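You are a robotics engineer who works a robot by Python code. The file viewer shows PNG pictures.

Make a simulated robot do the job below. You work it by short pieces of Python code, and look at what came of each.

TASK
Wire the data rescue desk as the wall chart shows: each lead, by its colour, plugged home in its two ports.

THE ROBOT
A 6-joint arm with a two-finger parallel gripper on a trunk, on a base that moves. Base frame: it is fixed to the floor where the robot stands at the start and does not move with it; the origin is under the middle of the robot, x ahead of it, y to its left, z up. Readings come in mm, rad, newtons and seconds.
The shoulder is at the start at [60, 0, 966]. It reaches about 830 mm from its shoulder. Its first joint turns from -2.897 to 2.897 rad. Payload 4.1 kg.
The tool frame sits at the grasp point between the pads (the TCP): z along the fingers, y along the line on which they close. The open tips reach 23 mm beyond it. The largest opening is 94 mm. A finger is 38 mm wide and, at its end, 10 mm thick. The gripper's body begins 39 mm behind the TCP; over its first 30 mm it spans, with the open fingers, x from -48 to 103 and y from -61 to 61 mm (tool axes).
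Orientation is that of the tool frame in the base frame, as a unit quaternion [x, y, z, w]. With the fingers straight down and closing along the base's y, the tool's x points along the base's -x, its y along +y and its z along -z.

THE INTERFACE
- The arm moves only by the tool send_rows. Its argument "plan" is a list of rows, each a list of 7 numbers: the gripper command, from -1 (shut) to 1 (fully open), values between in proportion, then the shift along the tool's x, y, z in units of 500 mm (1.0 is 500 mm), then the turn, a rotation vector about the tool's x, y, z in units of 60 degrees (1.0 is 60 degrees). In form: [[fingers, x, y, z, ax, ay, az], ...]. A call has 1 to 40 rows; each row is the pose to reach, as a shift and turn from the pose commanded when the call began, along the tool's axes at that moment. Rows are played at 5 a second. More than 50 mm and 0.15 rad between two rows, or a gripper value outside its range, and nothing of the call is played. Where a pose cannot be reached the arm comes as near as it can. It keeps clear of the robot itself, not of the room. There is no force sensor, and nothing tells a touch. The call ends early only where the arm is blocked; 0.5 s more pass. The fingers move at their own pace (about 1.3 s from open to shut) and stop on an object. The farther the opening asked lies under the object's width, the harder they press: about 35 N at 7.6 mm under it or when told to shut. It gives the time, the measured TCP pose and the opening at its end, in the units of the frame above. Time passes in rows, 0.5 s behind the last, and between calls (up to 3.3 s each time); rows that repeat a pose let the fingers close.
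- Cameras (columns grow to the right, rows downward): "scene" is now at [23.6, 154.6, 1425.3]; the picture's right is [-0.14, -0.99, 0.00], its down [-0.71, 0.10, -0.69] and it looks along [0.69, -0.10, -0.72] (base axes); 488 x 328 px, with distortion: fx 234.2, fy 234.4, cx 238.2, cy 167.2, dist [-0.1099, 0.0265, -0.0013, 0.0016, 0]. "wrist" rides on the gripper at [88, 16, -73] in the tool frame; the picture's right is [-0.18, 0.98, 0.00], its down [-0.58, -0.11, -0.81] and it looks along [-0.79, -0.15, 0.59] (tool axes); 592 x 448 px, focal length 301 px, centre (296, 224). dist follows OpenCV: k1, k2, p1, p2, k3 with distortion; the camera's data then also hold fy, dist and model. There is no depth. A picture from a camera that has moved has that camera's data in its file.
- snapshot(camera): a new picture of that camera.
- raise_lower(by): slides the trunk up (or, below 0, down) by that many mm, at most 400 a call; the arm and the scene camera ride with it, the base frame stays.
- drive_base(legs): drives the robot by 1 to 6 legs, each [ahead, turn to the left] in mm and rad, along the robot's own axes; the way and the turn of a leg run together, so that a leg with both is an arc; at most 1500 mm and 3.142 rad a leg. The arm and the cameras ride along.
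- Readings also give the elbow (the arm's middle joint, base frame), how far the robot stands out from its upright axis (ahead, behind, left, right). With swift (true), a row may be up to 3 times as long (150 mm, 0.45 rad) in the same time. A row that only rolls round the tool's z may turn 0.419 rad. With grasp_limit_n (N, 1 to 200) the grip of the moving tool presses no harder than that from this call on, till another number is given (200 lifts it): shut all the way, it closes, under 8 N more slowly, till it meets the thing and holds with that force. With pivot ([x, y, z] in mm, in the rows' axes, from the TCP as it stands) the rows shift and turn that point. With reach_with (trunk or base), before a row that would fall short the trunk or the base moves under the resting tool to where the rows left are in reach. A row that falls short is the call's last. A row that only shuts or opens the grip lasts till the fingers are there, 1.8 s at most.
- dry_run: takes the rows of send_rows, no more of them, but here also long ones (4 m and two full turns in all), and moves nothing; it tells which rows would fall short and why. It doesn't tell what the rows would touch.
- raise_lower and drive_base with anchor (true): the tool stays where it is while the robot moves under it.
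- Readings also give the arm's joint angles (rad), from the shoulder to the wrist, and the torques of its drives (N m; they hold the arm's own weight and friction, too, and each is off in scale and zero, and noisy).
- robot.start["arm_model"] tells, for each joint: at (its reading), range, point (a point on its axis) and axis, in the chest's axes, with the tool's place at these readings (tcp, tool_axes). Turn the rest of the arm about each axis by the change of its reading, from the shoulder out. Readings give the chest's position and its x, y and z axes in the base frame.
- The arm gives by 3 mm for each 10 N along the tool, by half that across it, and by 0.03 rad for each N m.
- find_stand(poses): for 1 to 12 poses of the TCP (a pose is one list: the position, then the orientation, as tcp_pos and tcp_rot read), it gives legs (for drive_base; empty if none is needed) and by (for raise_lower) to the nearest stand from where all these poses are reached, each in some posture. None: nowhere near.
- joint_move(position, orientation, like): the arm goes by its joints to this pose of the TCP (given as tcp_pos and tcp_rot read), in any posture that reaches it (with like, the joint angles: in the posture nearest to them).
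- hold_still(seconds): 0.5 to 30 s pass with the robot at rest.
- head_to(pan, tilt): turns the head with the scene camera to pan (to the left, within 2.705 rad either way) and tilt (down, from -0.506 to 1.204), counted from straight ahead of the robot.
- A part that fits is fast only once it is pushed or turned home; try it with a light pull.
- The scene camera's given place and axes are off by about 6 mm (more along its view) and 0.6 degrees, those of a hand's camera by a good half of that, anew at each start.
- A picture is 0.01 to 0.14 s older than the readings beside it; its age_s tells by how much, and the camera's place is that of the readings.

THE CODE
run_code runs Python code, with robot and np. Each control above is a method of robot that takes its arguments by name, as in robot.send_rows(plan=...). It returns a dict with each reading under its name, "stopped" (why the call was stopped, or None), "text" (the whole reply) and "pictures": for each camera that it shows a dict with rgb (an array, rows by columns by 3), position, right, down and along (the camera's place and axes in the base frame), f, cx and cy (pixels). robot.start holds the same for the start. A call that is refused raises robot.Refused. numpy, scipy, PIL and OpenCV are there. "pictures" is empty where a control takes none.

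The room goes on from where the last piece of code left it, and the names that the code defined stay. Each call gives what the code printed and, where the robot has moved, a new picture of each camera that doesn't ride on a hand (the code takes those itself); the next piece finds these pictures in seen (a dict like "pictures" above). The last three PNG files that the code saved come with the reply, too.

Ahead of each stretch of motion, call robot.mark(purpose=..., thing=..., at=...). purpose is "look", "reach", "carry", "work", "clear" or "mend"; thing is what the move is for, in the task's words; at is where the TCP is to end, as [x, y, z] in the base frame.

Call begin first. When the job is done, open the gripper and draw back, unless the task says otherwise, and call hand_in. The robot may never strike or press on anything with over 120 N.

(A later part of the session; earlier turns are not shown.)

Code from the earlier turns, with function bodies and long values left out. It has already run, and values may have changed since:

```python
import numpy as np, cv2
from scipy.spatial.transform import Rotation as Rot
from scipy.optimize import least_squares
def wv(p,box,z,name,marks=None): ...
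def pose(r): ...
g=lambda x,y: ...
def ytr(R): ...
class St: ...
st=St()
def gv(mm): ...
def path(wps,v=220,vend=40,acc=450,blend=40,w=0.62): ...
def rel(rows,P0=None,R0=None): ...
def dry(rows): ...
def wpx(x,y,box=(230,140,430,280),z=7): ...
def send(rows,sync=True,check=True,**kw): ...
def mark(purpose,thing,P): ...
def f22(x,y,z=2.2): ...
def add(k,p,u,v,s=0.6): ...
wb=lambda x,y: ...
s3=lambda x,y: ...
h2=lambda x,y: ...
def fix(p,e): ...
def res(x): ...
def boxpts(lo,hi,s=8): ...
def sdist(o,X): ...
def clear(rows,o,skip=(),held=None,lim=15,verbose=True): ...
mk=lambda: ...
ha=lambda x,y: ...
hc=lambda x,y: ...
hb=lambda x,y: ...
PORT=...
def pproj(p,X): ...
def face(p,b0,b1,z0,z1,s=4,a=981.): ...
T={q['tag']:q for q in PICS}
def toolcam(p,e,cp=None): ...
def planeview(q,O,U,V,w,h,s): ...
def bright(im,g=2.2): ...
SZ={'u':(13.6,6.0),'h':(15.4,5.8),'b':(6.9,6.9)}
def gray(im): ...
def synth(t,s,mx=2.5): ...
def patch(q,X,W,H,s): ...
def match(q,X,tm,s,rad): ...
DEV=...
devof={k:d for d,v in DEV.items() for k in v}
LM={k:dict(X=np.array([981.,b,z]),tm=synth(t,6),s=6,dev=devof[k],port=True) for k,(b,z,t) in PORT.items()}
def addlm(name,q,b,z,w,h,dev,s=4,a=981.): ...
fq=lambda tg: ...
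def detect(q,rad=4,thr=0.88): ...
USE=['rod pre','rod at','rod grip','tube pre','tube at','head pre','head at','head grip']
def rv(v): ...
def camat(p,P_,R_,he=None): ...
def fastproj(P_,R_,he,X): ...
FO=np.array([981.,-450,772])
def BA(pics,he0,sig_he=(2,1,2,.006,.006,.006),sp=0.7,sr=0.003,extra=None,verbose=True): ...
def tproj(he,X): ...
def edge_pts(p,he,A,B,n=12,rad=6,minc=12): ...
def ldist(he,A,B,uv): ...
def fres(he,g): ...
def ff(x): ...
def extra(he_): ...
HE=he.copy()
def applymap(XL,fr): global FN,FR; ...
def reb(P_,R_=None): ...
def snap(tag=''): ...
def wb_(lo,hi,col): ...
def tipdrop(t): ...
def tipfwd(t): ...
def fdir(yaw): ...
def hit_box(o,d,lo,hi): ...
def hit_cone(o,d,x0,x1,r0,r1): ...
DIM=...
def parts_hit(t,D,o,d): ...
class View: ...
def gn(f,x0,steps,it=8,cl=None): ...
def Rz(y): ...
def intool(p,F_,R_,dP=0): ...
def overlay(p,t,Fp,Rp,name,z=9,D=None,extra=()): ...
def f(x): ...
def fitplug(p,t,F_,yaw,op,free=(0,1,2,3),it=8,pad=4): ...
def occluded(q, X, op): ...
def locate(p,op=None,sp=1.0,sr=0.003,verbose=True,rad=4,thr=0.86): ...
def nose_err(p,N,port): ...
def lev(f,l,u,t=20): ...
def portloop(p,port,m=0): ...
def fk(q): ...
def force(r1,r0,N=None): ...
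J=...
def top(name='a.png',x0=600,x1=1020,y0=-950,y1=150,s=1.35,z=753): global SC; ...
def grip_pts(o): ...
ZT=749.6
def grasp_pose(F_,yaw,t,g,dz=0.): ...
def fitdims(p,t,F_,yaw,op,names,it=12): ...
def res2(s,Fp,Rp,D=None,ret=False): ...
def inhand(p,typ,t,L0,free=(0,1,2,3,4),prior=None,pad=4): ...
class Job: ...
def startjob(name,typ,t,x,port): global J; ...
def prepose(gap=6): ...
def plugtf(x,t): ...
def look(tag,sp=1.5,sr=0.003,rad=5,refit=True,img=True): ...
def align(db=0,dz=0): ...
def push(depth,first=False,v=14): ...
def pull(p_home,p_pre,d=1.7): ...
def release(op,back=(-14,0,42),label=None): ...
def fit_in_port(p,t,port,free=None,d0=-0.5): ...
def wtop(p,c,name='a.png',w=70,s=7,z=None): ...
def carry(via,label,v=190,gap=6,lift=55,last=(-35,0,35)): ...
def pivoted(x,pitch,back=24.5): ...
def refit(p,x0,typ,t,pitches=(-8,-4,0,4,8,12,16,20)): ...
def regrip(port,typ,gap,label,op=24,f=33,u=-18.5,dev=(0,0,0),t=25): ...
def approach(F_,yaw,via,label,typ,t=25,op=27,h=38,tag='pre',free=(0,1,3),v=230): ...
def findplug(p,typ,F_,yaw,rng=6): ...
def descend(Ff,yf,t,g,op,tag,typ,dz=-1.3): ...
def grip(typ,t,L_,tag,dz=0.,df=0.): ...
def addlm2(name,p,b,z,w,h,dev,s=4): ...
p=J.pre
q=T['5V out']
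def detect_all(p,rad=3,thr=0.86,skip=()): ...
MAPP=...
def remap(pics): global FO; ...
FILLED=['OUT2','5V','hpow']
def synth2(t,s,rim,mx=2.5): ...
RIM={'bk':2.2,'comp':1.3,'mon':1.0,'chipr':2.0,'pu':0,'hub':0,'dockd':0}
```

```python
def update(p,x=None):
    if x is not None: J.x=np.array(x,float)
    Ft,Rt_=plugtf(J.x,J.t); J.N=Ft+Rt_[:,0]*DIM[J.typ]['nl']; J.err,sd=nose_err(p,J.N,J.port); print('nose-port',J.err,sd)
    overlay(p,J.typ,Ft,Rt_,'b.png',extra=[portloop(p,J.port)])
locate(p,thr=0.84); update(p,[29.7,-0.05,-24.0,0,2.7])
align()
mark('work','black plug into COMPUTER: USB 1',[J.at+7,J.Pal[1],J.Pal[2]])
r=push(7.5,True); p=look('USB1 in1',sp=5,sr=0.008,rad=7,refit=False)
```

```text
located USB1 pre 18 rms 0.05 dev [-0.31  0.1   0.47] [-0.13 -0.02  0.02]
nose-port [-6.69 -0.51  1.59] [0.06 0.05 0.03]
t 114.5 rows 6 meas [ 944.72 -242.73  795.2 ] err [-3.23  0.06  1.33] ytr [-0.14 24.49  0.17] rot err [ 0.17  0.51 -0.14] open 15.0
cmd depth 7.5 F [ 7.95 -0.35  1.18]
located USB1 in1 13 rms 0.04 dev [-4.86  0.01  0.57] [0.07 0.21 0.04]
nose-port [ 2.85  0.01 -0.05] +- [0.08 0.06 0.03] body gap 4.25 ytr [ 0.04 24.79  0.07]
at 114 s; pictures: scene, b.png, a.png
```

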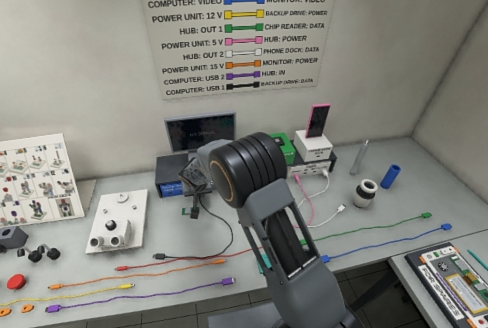

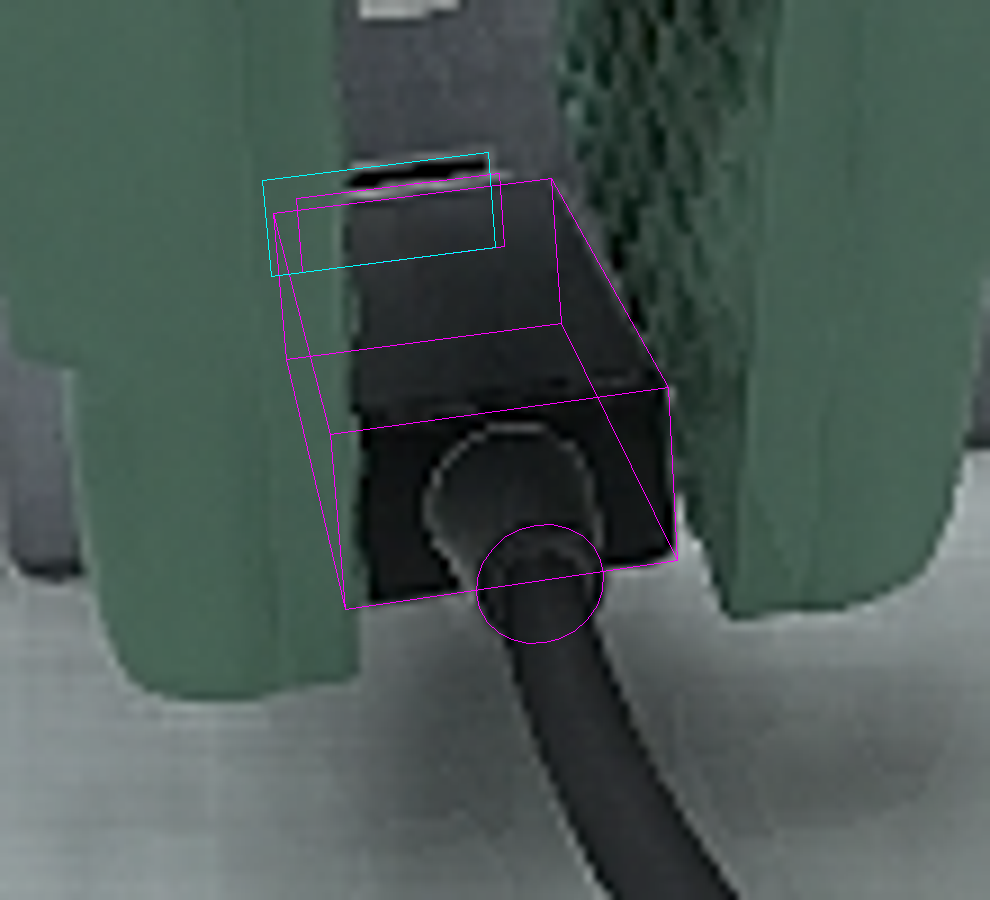

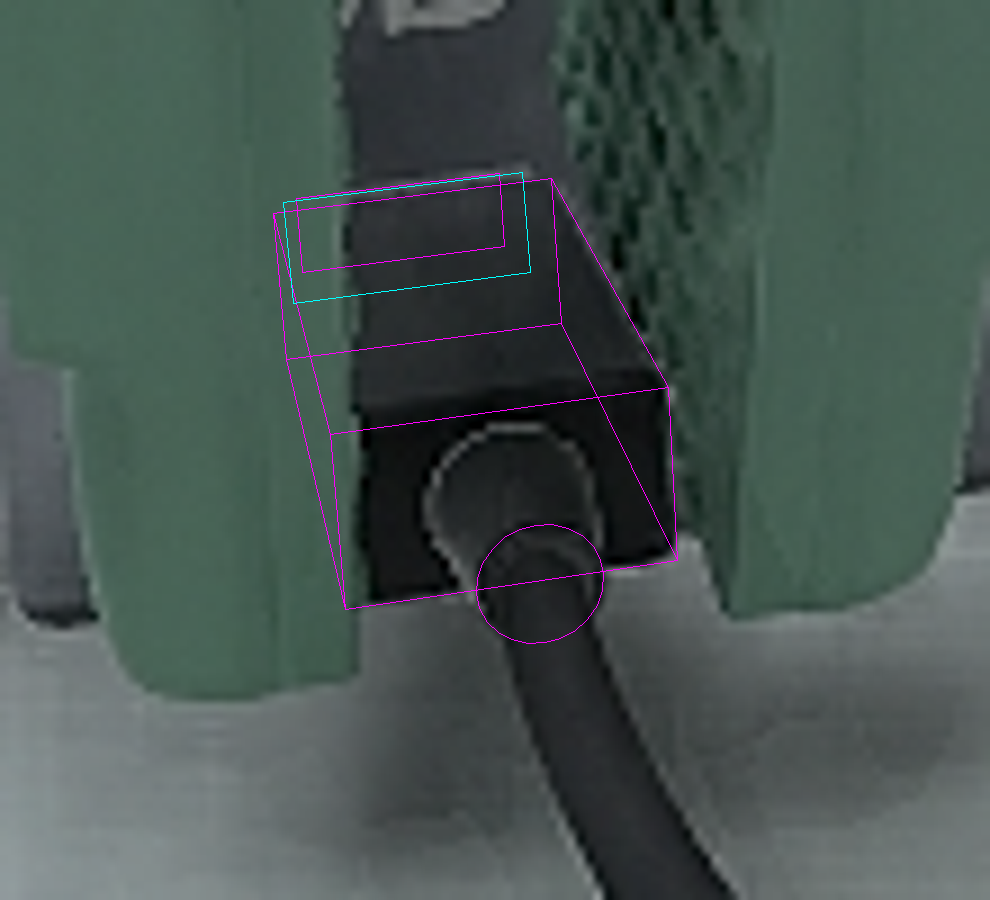

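```python
J.Pal=J.Pal+[0,0,0.5]
r=push(17); p=look('USB1 in2',sp=9,sr=0.01,rad=11,refit=False); print(p['Pt'])
```

```text
t 115.4 rows 4 meas [ 949.16 -241.82  795.4 ] err [-8.29  0.97  1.03] ytr [-0.05 23.89  0.13] rot err [ 0.13  1.11 -0.05] open 15.0
cmd depth 17 F [23.04  0.32 -2.4 ]
too few landmarks []
Traceback (most recent call last):
  File "code86", line 3, in <module>
    r=push(17); p=look('USB1 in2',sp=9,sr=0.01,rad=11,refit=False); print(p['Pt'])
                  ~~~~^^^^^^^^^^^^^^^^^^^^^^^^^^^^^^^^^^^^^^^^^^^^
  File "code62", line 15, in look
    J.err,sd=nose_err(p,J.N,J.port); print('nose-port',J.err,'+-',sd,'body gap %.2f'%(DIM[J.typ]['nl']-J.err[0]),'ytr',ytr(p['Rt']))
             ~~~~~~~~^^^^^^^^^^^^^^
  File "code44", line 26, in nose_err
    X=p['Pt']+p['Rt']@N; J=np.c_[np.eye(3),-np.cross(np.eye(3),-(p['Rt']@N))]; J[:,3:]=np.array([np.cross(v,p['Rt']@N) for v in np.eye(3)]).T
      ~^^^^^^
KeyError: 'Pt'
at 115 s; pictures: scene
```

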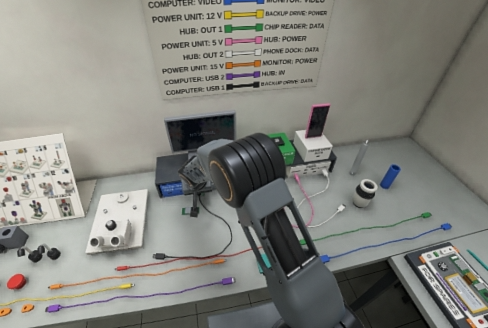

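```python
def locate(p,op=None,sp=1.0,sr=0.003,verbose=True,rad=4,thr=0.84):
    op=p['r'].get('opening',15) if op is None else op
    Pm,Rm=pose(p['r']); e=np.zeros(6)
    if np.linalg.norm(Pm-p['Pc'])>3: e[:3]=Pm-p['Pc']-[0.8,0.5,0.3]; e[3:]=Rot.from_matrix(Rm@p['Rc'].T).as_rotvec()*[0,1,0]
    rad=min(rad,5)
    for rep in range(3):
        P_,R_=p['Pc']+e[:3],rv(e[3:])@p['Rc']; q=camat(p,P_,R_); q['Pt'],q['Rt']=P_,R_; det={}
        for k,l in LM.items():
            if not l.get('seen') or k in FILLED: continue
            H,W=np.array(l['tm'].shape)/l['s']/2; X=l['X']+np.array([[0,i*W,j*H] for i in np.linspace(-1,1,7) for j in(-1,0,1)])*0.9
            if occluded(q,X,op): continue
            m=match(q,l['X'],l['tm'],l['s'],rad if rep==0 else 1.5)
            if m and m[1]>thr: det[k]=m
        if len(det)<2: raise RuntimeError('too few landmarks')
        X=np.array([LM[k]['X'] for k in det]); uv=np.array([v[0] for v in det.values()])
        f=lambda e:np.r_[((fastproj(p['Pc']+e[:3],rv(e[3:])@p['Rc'],HE,X)-uv)/0.15).ravel(),e/np.array([sp,min(sp,1.5),min(sp,1.5),.004,sr,.004])]
        s=least_squares(f,e,x_scale=[1,1,1,.005,.005,.005],loss='soft_l1'); e=s.x
    p['det']=det; p['Pt'],p['Rt']=p['Pc']+e[:3],rv(e[3:])@p['Rc']; p['e']=e; p['cov']=np.linalg.inv(s.jac.T@s.jac); p['c']=camat(p,p['Pt'],p['Rt'])
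    if verbose: print('located',p['tag'],len(det),'rms %.2f'%(np.sqrt((s.fun[:-6]**2).mean())*.15),'dev',e[:3],np.degrees(e[3:]))
    return e
FILLED.append('USB1')
p=T['USB1 in2']; locate(p,sp=9,sr=0.015); update(p); print(p['Pt'],ytr(p['Rt']))
```

```text
located USB1 in2 14 rms 0.04 dev [-9.76  0.03  0.58] [ 0.03  0.8  -0.04]
nose-port [ 7.2  -0.04  0.08] [0.05 0.04 0.03]
[ 947.69 -242.76  794.95] [-0.04 24.2   0.03]
at 115 s; pictures: b.png
```

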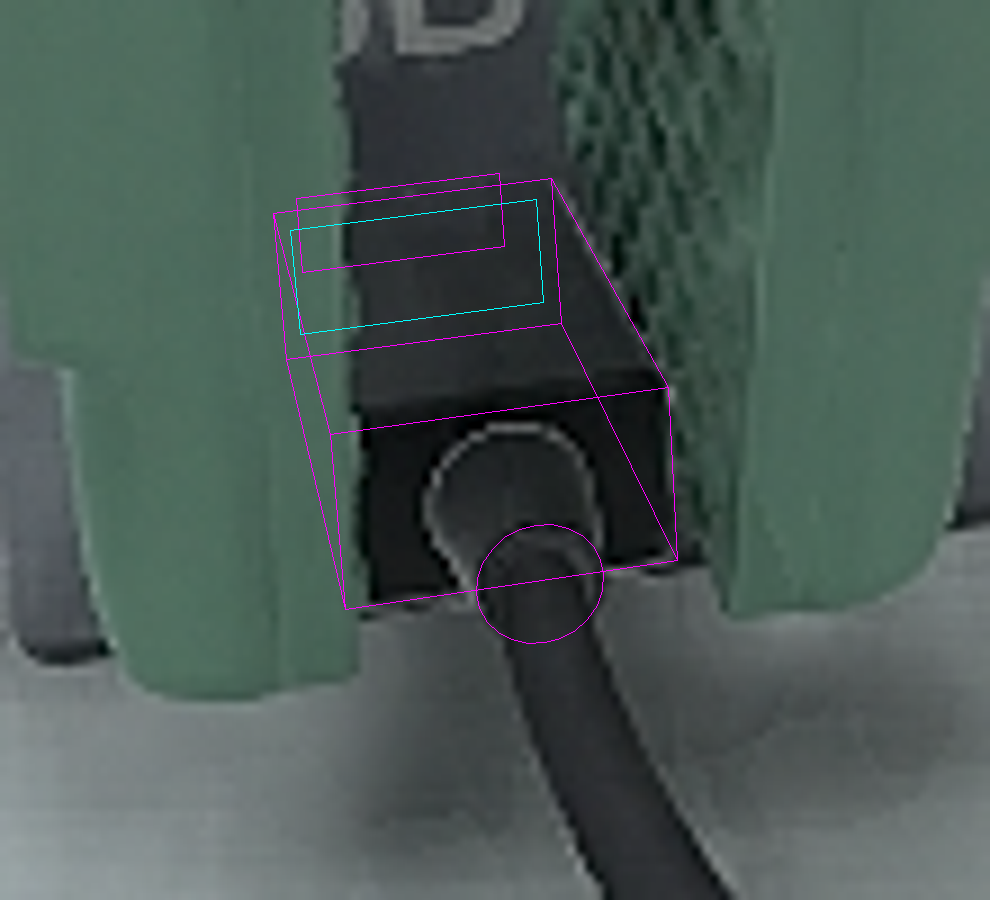

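```python
def release(op,back=(-14,0,42),label=None):
    mark('clear',label or (J.name+' lead'),st.P+back)
    r=send([(st.P,st.R,gv(op))])
    r=send(path([(st.P+back,st.R,gv(op))],v=130,vend=60))
    if J.port not in FILLED: FILLED.append(J.port)
    p=snap(J.port+' out'); locate(p); pb_=dict(p); o=fit_in_port(p,J.typ,J.port); print('seat',o[:3])
    overlay(p,J.typ,*intool(dict(p,Pc=p['Pt'],Rc=p['Rt']),LM[J.port]['X'],np.eye(3)),'a.png'); return p
f_,mv=pull(p,J.pre,d=2.0)
if mv<0.9:
    p=release(27); wv(p,(0,0,592,448),2,'b.png'); top('c.png')
```

```text
t 116.1 rows 2 meas [ 949.4  -242.64  794.6 ] err [3.4  0.14 0.23] ytr [-0.07 25.12  0.4 ] rot err [ 0.4  -0.12 -0.07] open 15.0
located USB1 pull 14 rms 0.04 dev [ 1.12 -0.14  0.04] [ 0.28 -0.18  0.06]
pull F [-3.3  -3.    2.96] moved back 0.57
t 116.9 rows 1 meas [ 948.76 -243.27  795.8 ] err [ 2.77 -0.48  1.43] ytr [ 0.06 25.04 -0.09] rot err [-0.09 -0.04  0.06] open 26.9
t 118.0 rows 3 meas [ 933.9  -242.83  837.7 ] err [ 1.91 -0.04  1.33] ytr [ 0.17 25.04 -0.11] rot err [-0.11 -0.04  0.17] open 26.9
located USB1 out 19 rms 0.07 dev [-0.55  0.7   1.24] [-0.16 -0.19  0.22]
seat ('gap -0.38 lat 0.29', 'yaw 1.3 pitch 3.7', 'c 0.32')
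at 118 s; pictures: scene, a.png, b.png, c.png
```

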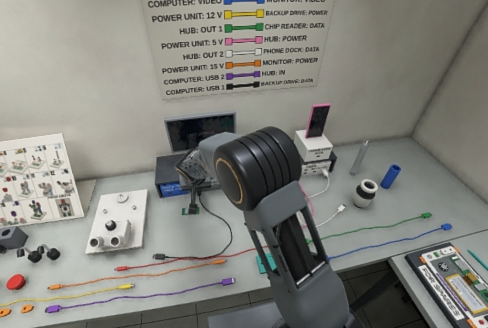

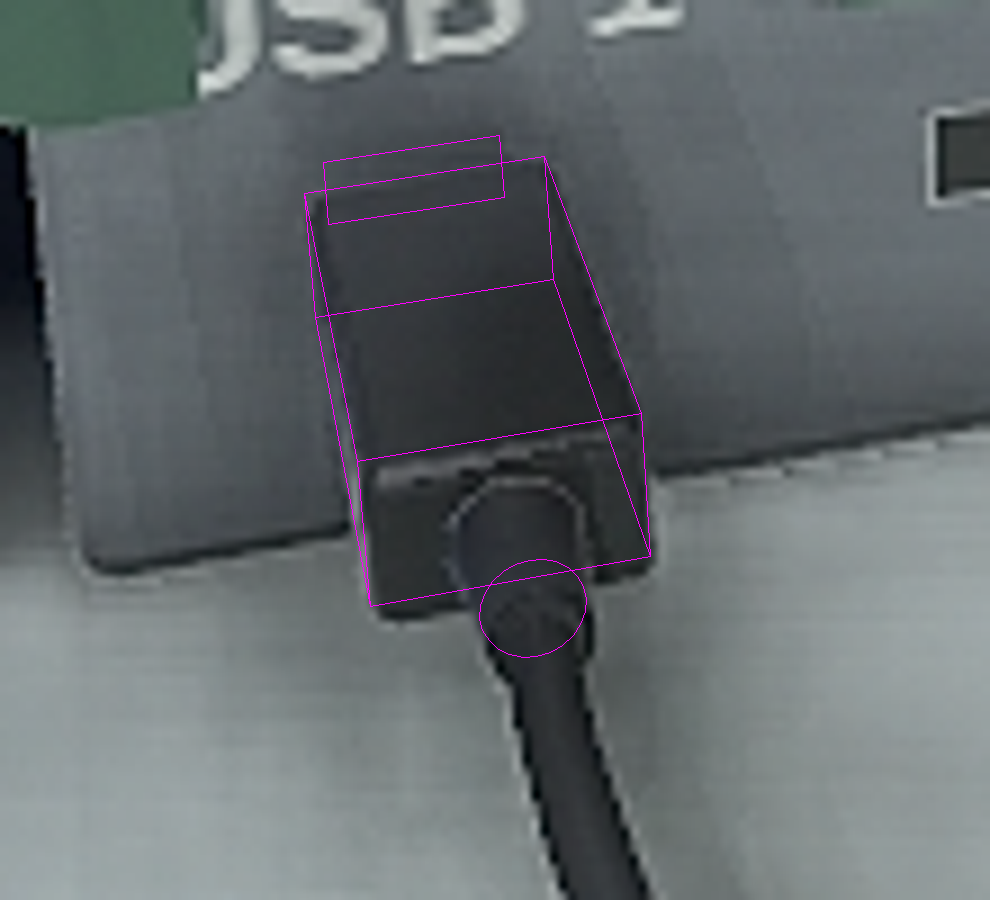

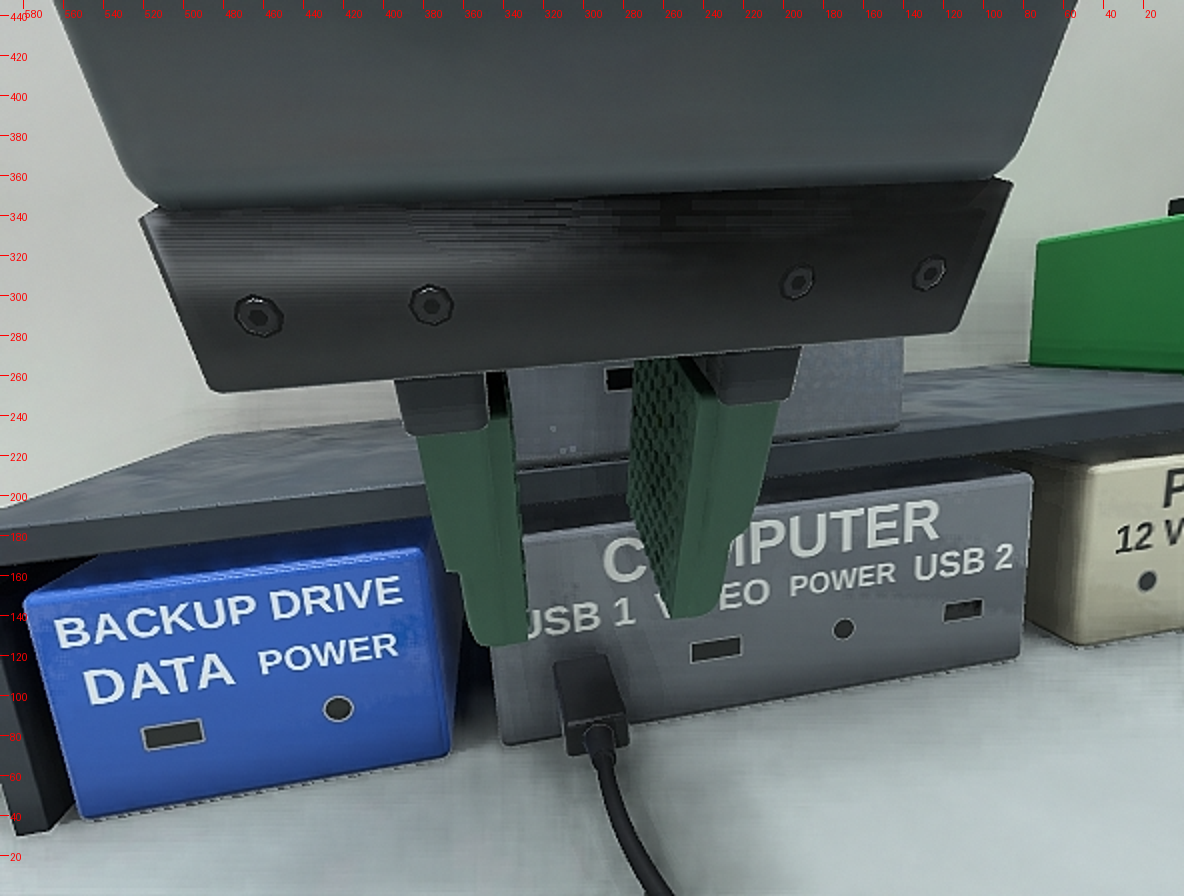

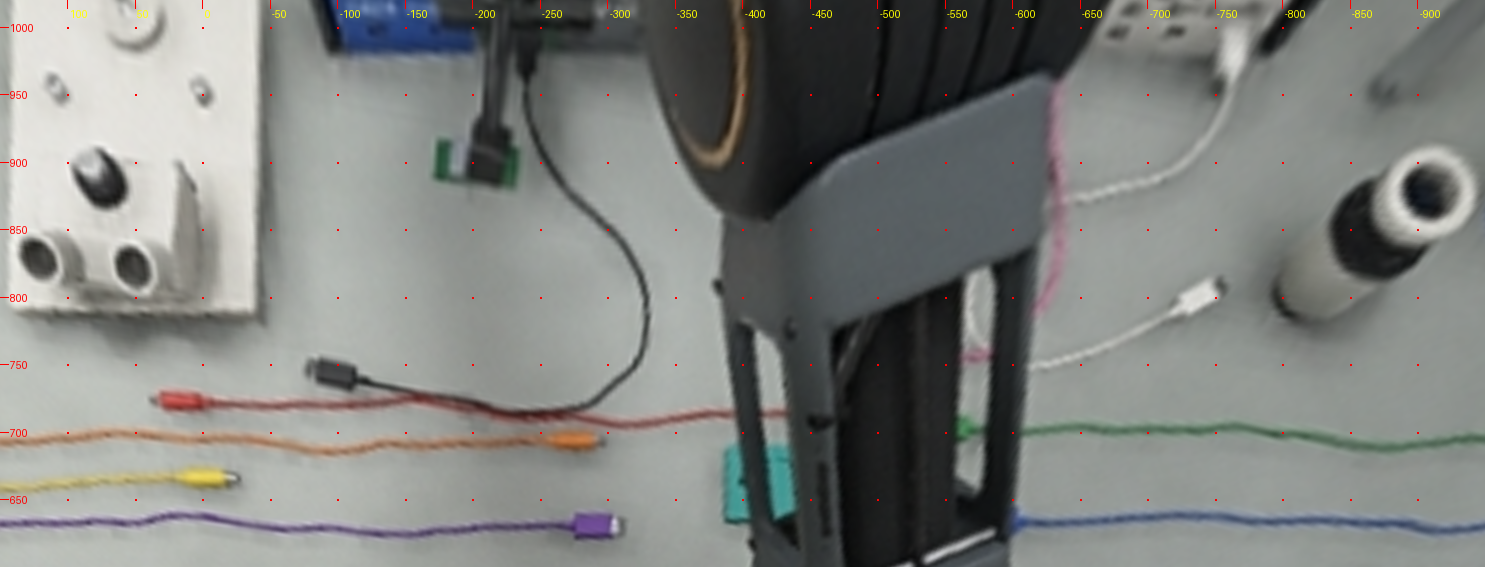

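```python
p=approach((741,-88),80,[((880,-215,872),15),((765,-135,858),72)],'black lead, second plug','u',t=20,op=23,tag='blackL pre')
Ff,yf,c=findplug(p,'u',(741,-88),80)
wtop(p,(735,-105),'a.png',w=45,s=10,z=ZT+2)
```

```text
near: {}
t 121.2 rows 14 meas [ 738.24 -113.86  817.5 ] err [1.95 0.88 1.99] ytr [79.73 20.08 -0.05] rot err [ 0.07 -0.06 -0.27] open 22.7
plug [739.77 -87.89 753.9 ] yaw 78.0 cost 0.60
at 121 s; pictures: scene, c.png, b.png, a.png
```

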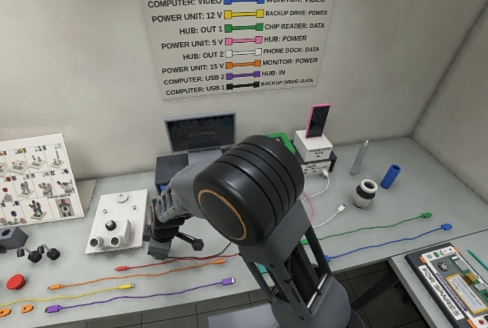

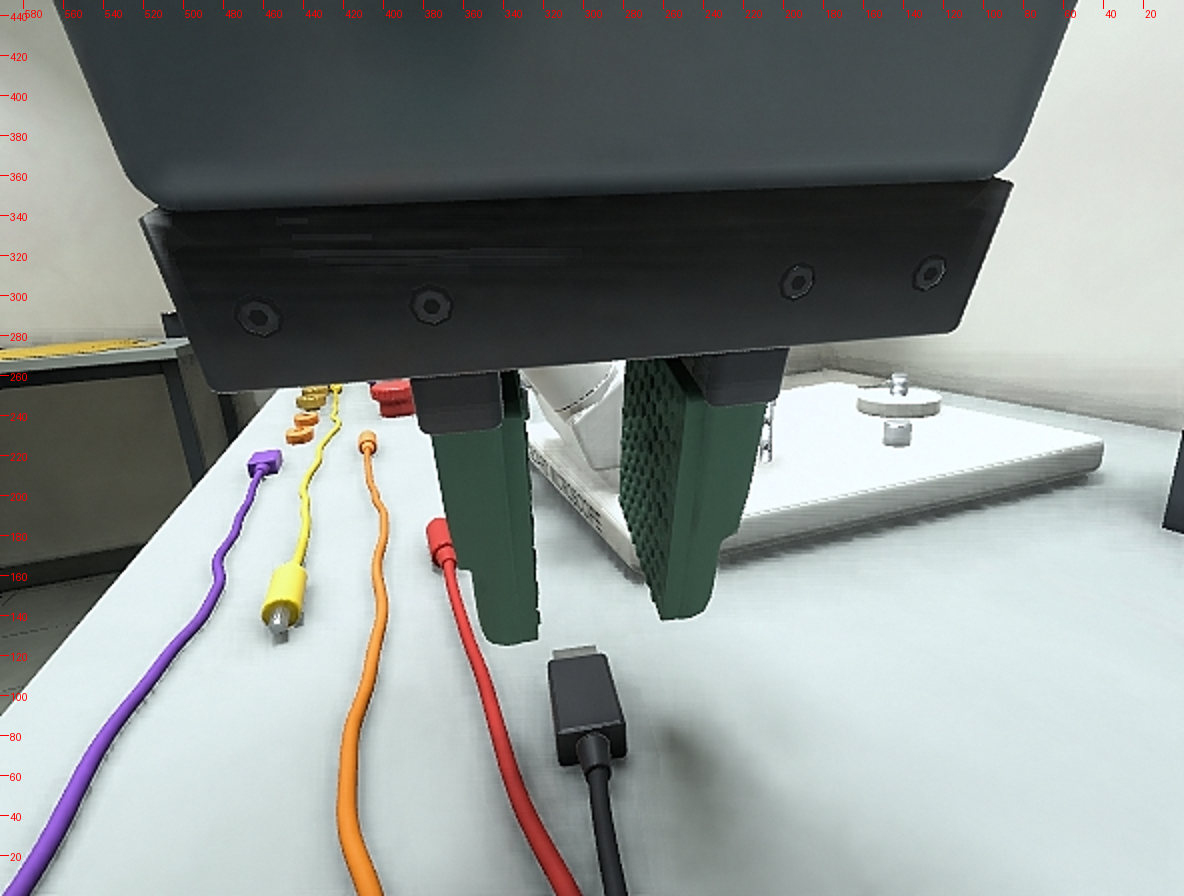

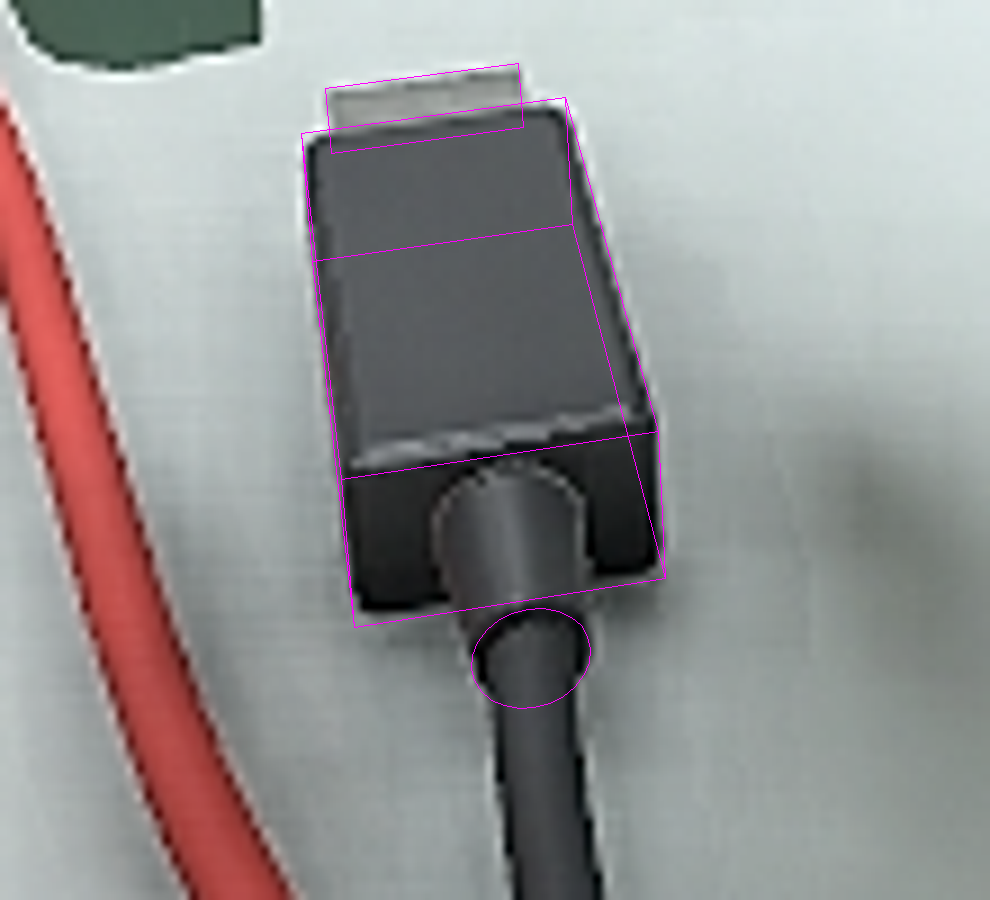

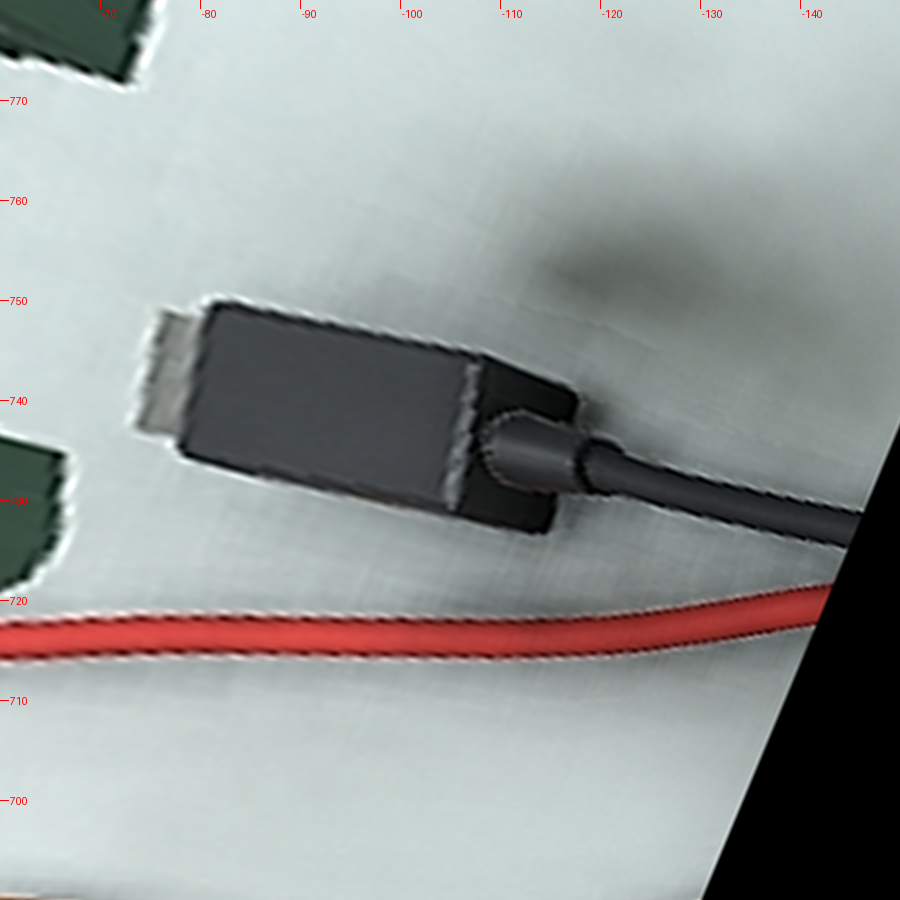

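```python
F2,y2,c=fitplug(p,'u',Ff,yf,22.7); print(F2,y2,c)
cam=p['c']['position']; Fz=cam+(Ff-cam)*(ZT+4.3-1.2-cam[2])/(Ff[2]-cam[2]); print(Fz)
Fg=Fz+Rz(yf)@np.array([0,-1.6,0])
L_,dy=descend(Fg,yf,20,3.5,21.5,'blackL at','u',dz=-1.6)
wv(T['blackL at'],(220,70,400,230),6,'b.png')
```

```text
[740.7  -85.1  751.56] 77.95383125388092 0.5036321010302295
[740.24 -86.29 752.7 ]
t 122.4 rows 3 meas [ 736.78 -113.79  781.5 ] err [0.96 0.86 5.59] ytr [77.88 20.16  0.19] rot err [ 0.2   0.15 -0.08] open 21.4
F [ 0.93 -0.03 -8.97]
in hand by size [ 27.67   1.51 -25.59] by touch [ 24.31   1.87 -24.06] g -0.85 dyaw 0.11 cost 0.42
at 123 s; pictures: scene, a.png, b.png
```

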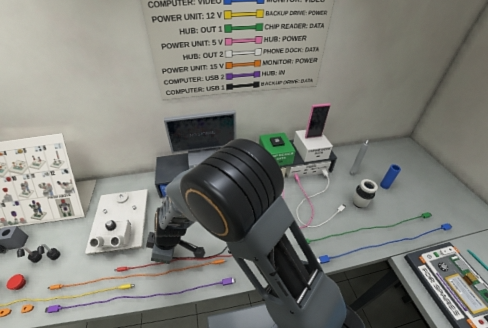

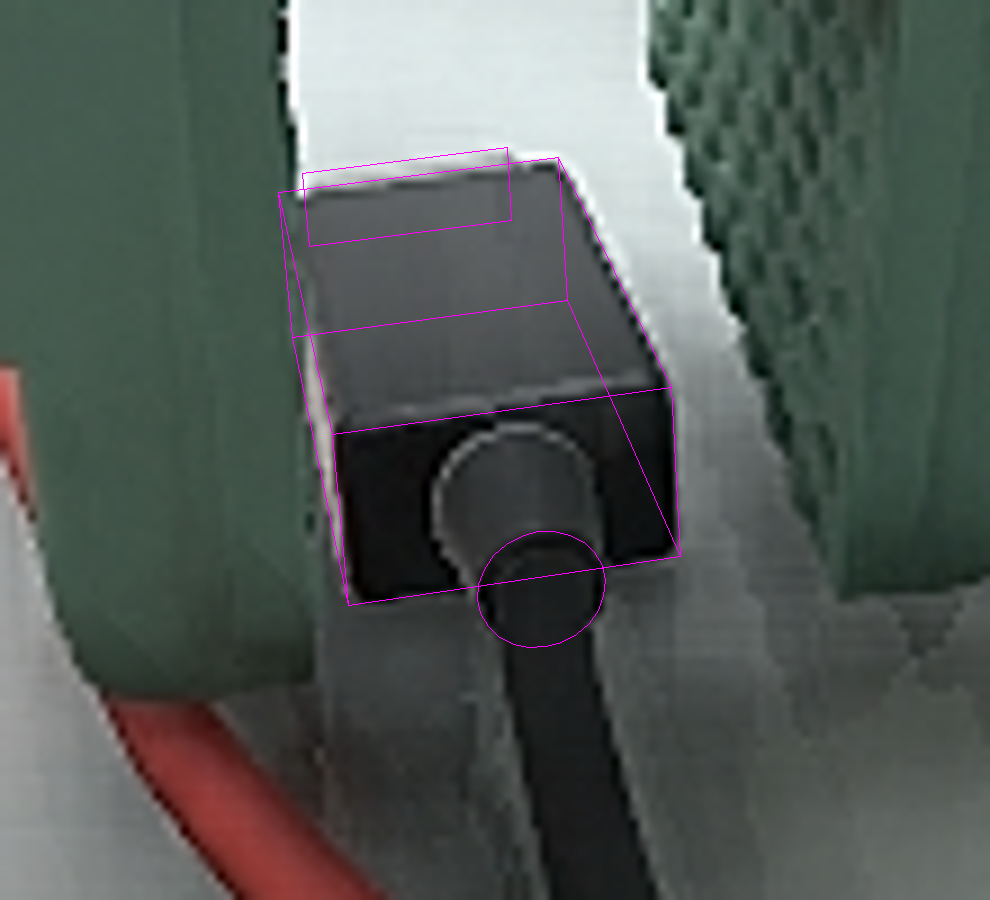

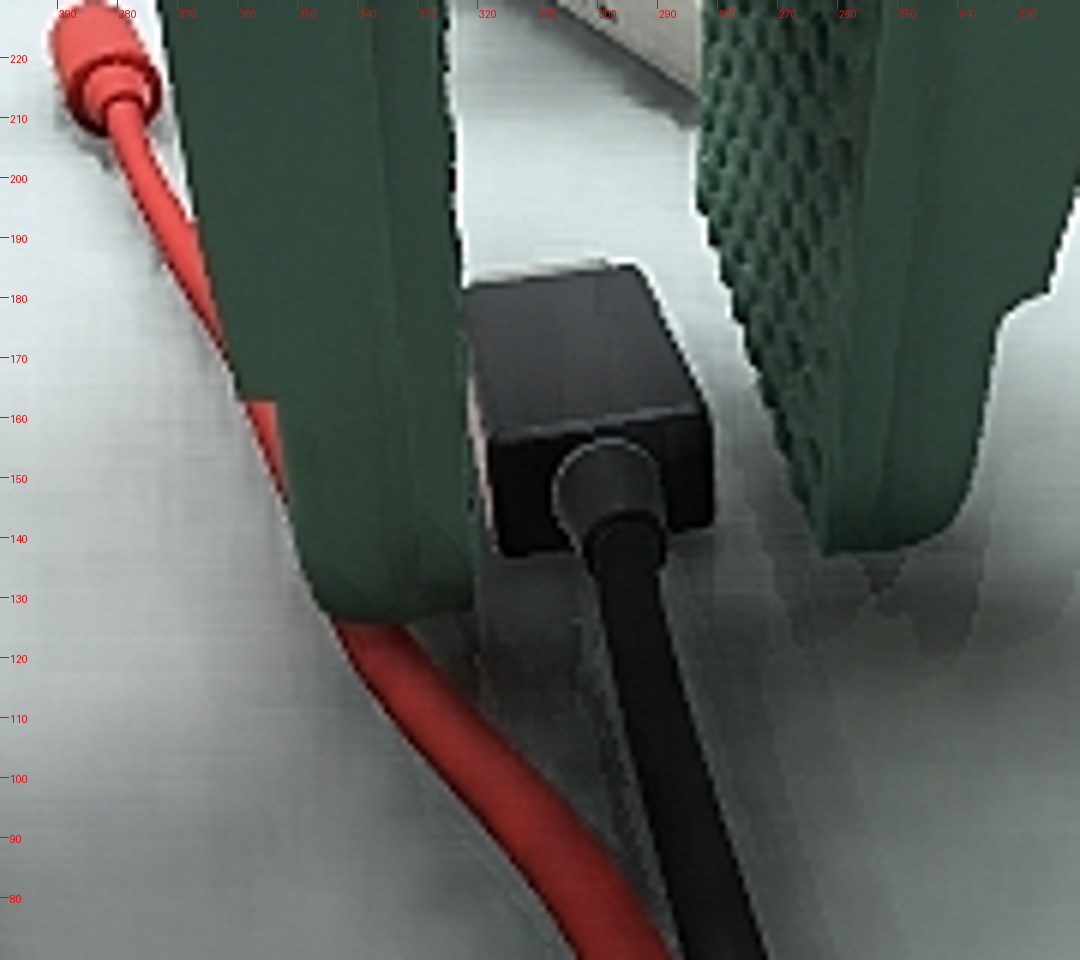

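```python
r0=T['blackL pre']['r']; Pn=st.P+Rz(78)@np.array([0,-3,0.4])
r=send([(Pn,st.R,gv(21.5)),(Pn,st.R,-1.0)]); print('F',force(r,r0))
p=snap('blackL grip'); x,c,tf=inhand(p,'u',20,[28.5,-0.1,-24.5],free=(0,1,2,3)); print(x,c); overlay(p,'u',*tf,'a.png')
wv(p,(220,70,400,230),6,'b.png')
```

```text
t 123.5 rows 2 meas [ 736.97 -113.85  781.2 ] err [-1.79  1.42  4.89] ytr [77.74 20.1   0.8 ] rot err [ 0.27  0.76 -0.23] open 14.8
F [  6.55  -1.13 -10.12]
[ 25.9    0.57 -24.41   0.31   0.  ] 0.47538891971057823
at 124 s; pictures: scene, a.png, b.png
```

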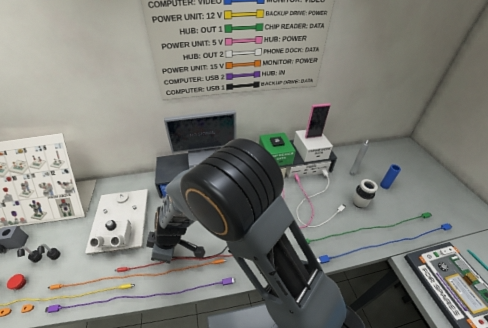

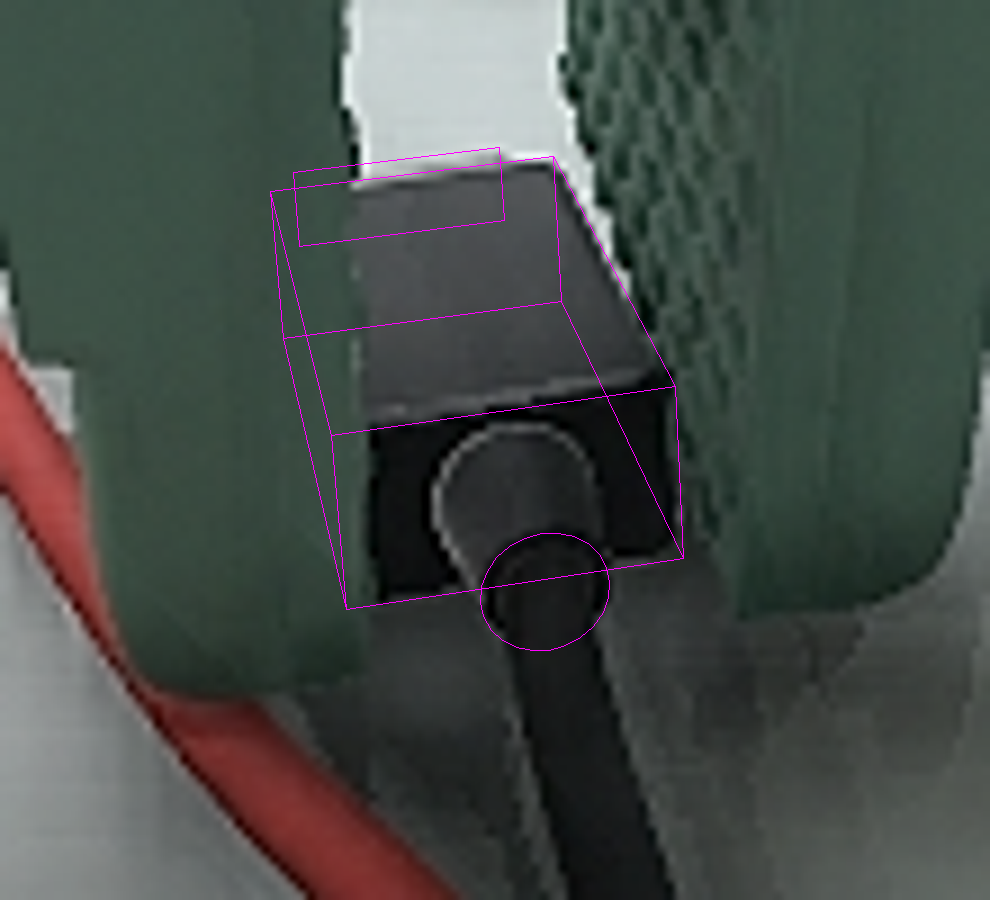

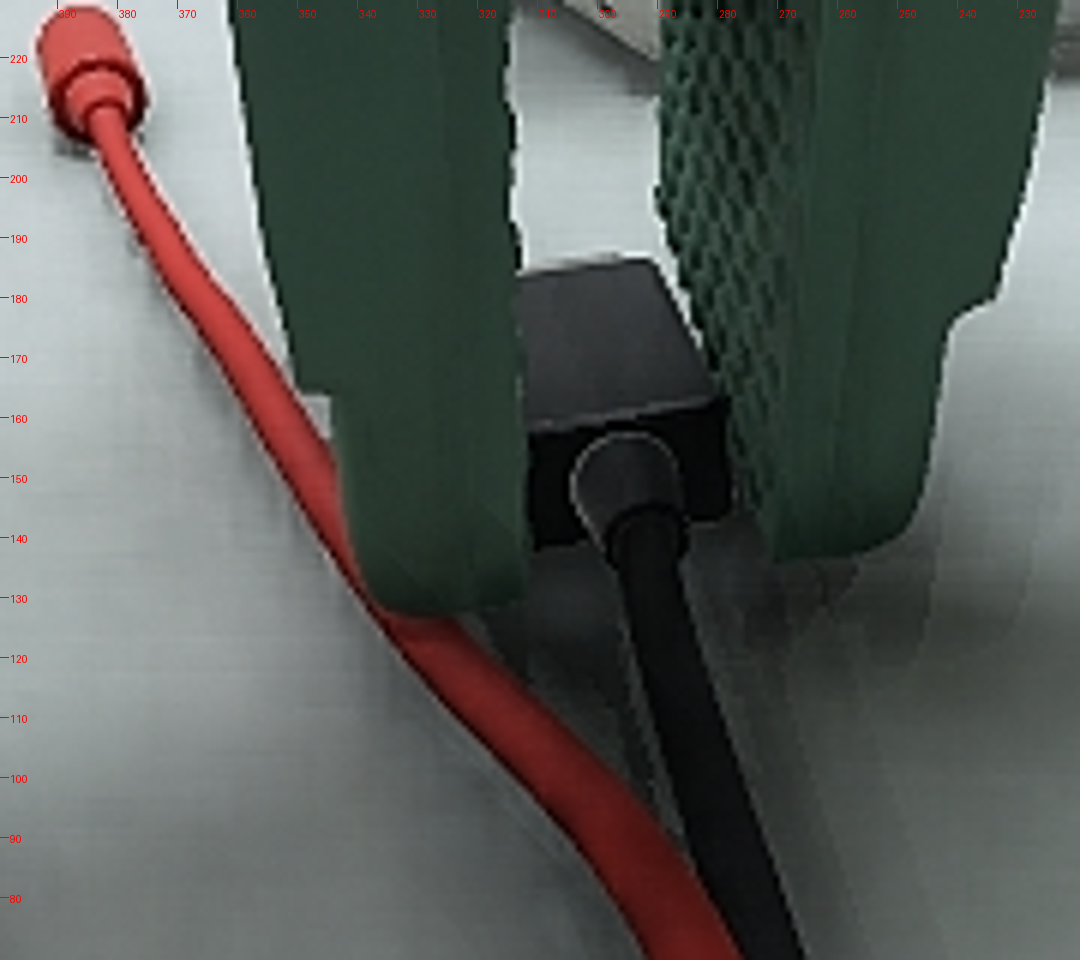

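```python
OFF=np.array([-0.3,0.3,0.8])
startjob('black','u',20,[28.4,-0.05,-25.5,0,0],'bk data')
p=carry([((810,-120,825),45)],'black lead to BACKUP DRIVE: DATA',lift=35,last=(-45,0,22))
top('c.png')
```

```text
near: {('fing', 'table'): (3.6, 1)}
t 127.3 rows 16 meas [ 938.14 -136.35  795.8 ] err [2.68 0.03 0.39] ytr [ 0.2  19.91  0.27] rot err [0.27 0.09 0.2 ] open 14.8
located bk data pre 11 rms 0.20 dev [-0.7  -0.65  1.52] [0.22 0.33 0.3 ]
in hand [ 28.4   -0.31 -25.8   -0.88  -0.55] c 0.69
nose-port [-6.55 -0.67  0.52] +- [0.52 0.22 0.23] body gap 13.65 ytr [ 0.3  19.67  0.22]
at 127 s; pictures: scene, a.png, b.png, c.png
```

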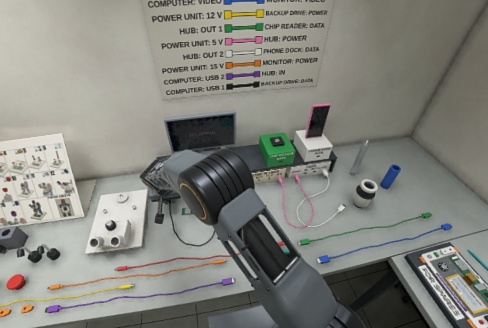

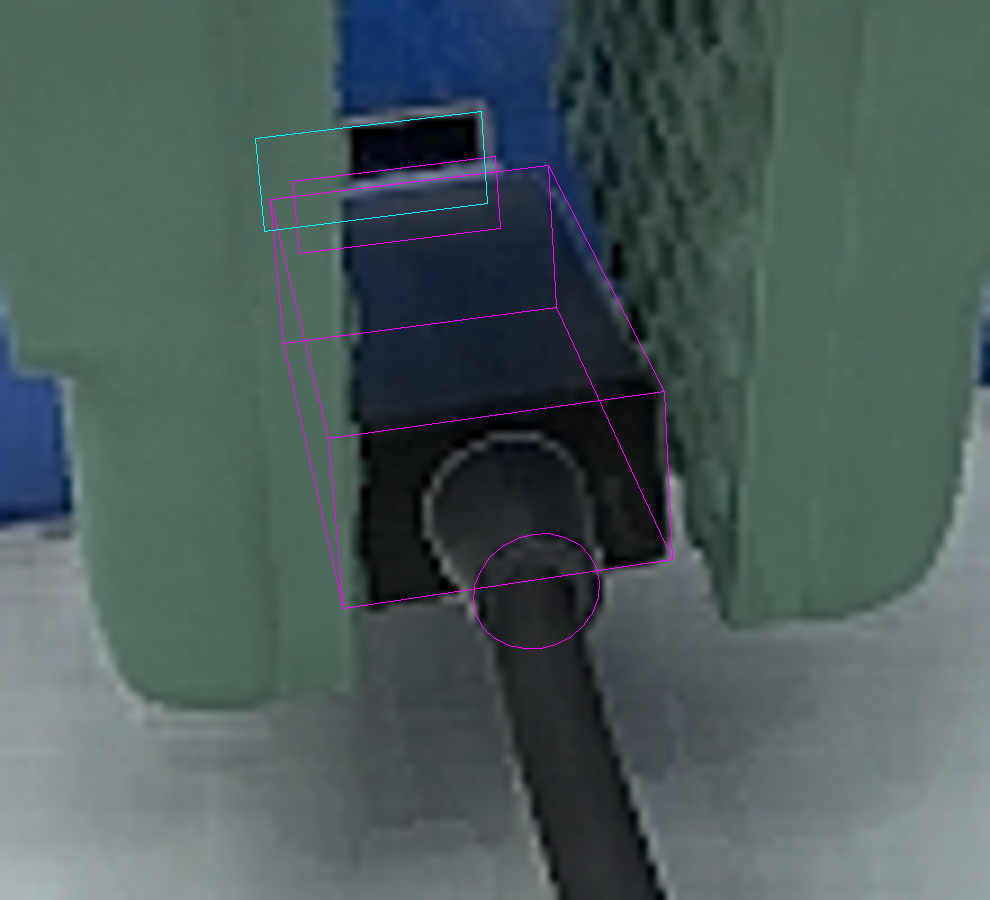

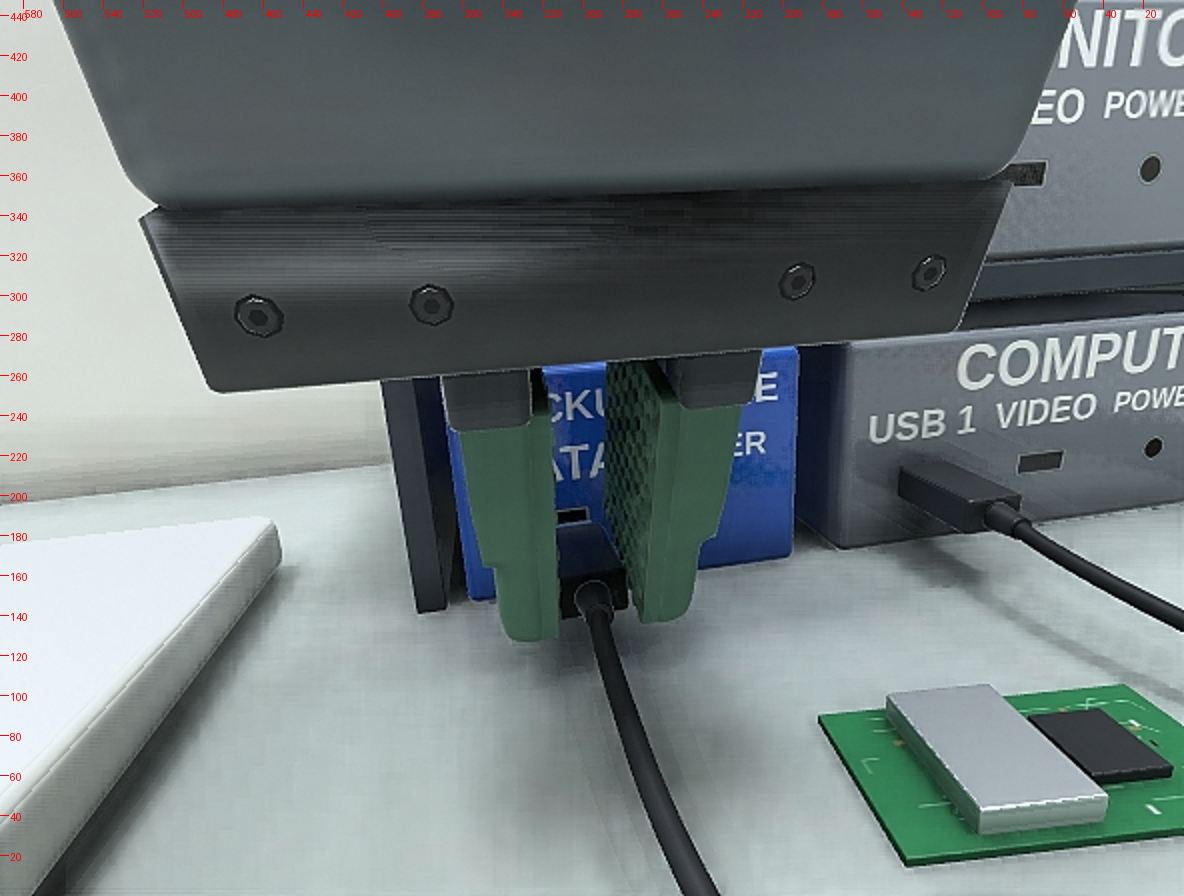

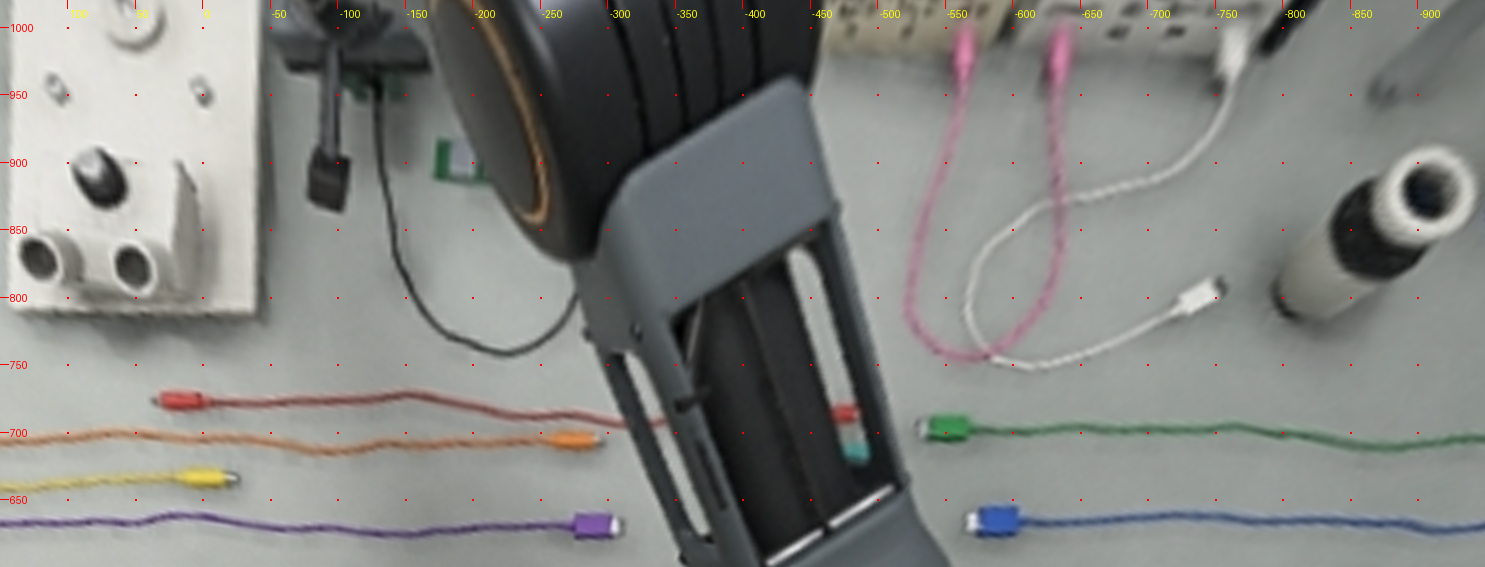

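```python
update(p,[28.4,-0.1,-25.8,0,-0.3])
align(db=0.15,dz=-0.05)
mark('work','black plug into BACKUP DRIVE: DATA',[J.at+7,J.Pal[1],J.Pal[2]])
r=push(8,True); p=look('bk data in1',sp=5,sr=0.006,refit=False)
```

```text
nose-port [-6.56 -0.72  0.18] [0.52 0.22 0.23]
t 128.8 rows 6 meas [ 947.94 -135.8   797.  ] err [-2.07 -0.29  1.81] ytr [-0.31 19.4   0.21] rot err [ 0.21  0.6  -0.31] open 14.8
cmd depth 8 F [ 8.8   0.08 -0.37]
located bk data in1 9 rms 0.26 dev [-4.02 -0.25  1.82] [ 0.1   0.84 -0.14]
nose-port [ 4.45  0.22 -0.06] +- [0.44 0.2  0.26] body gap 2.65 ytr [-0.14 19.16  0.1 ]
at 129 s; pictures: scene, b.png, a.png
```

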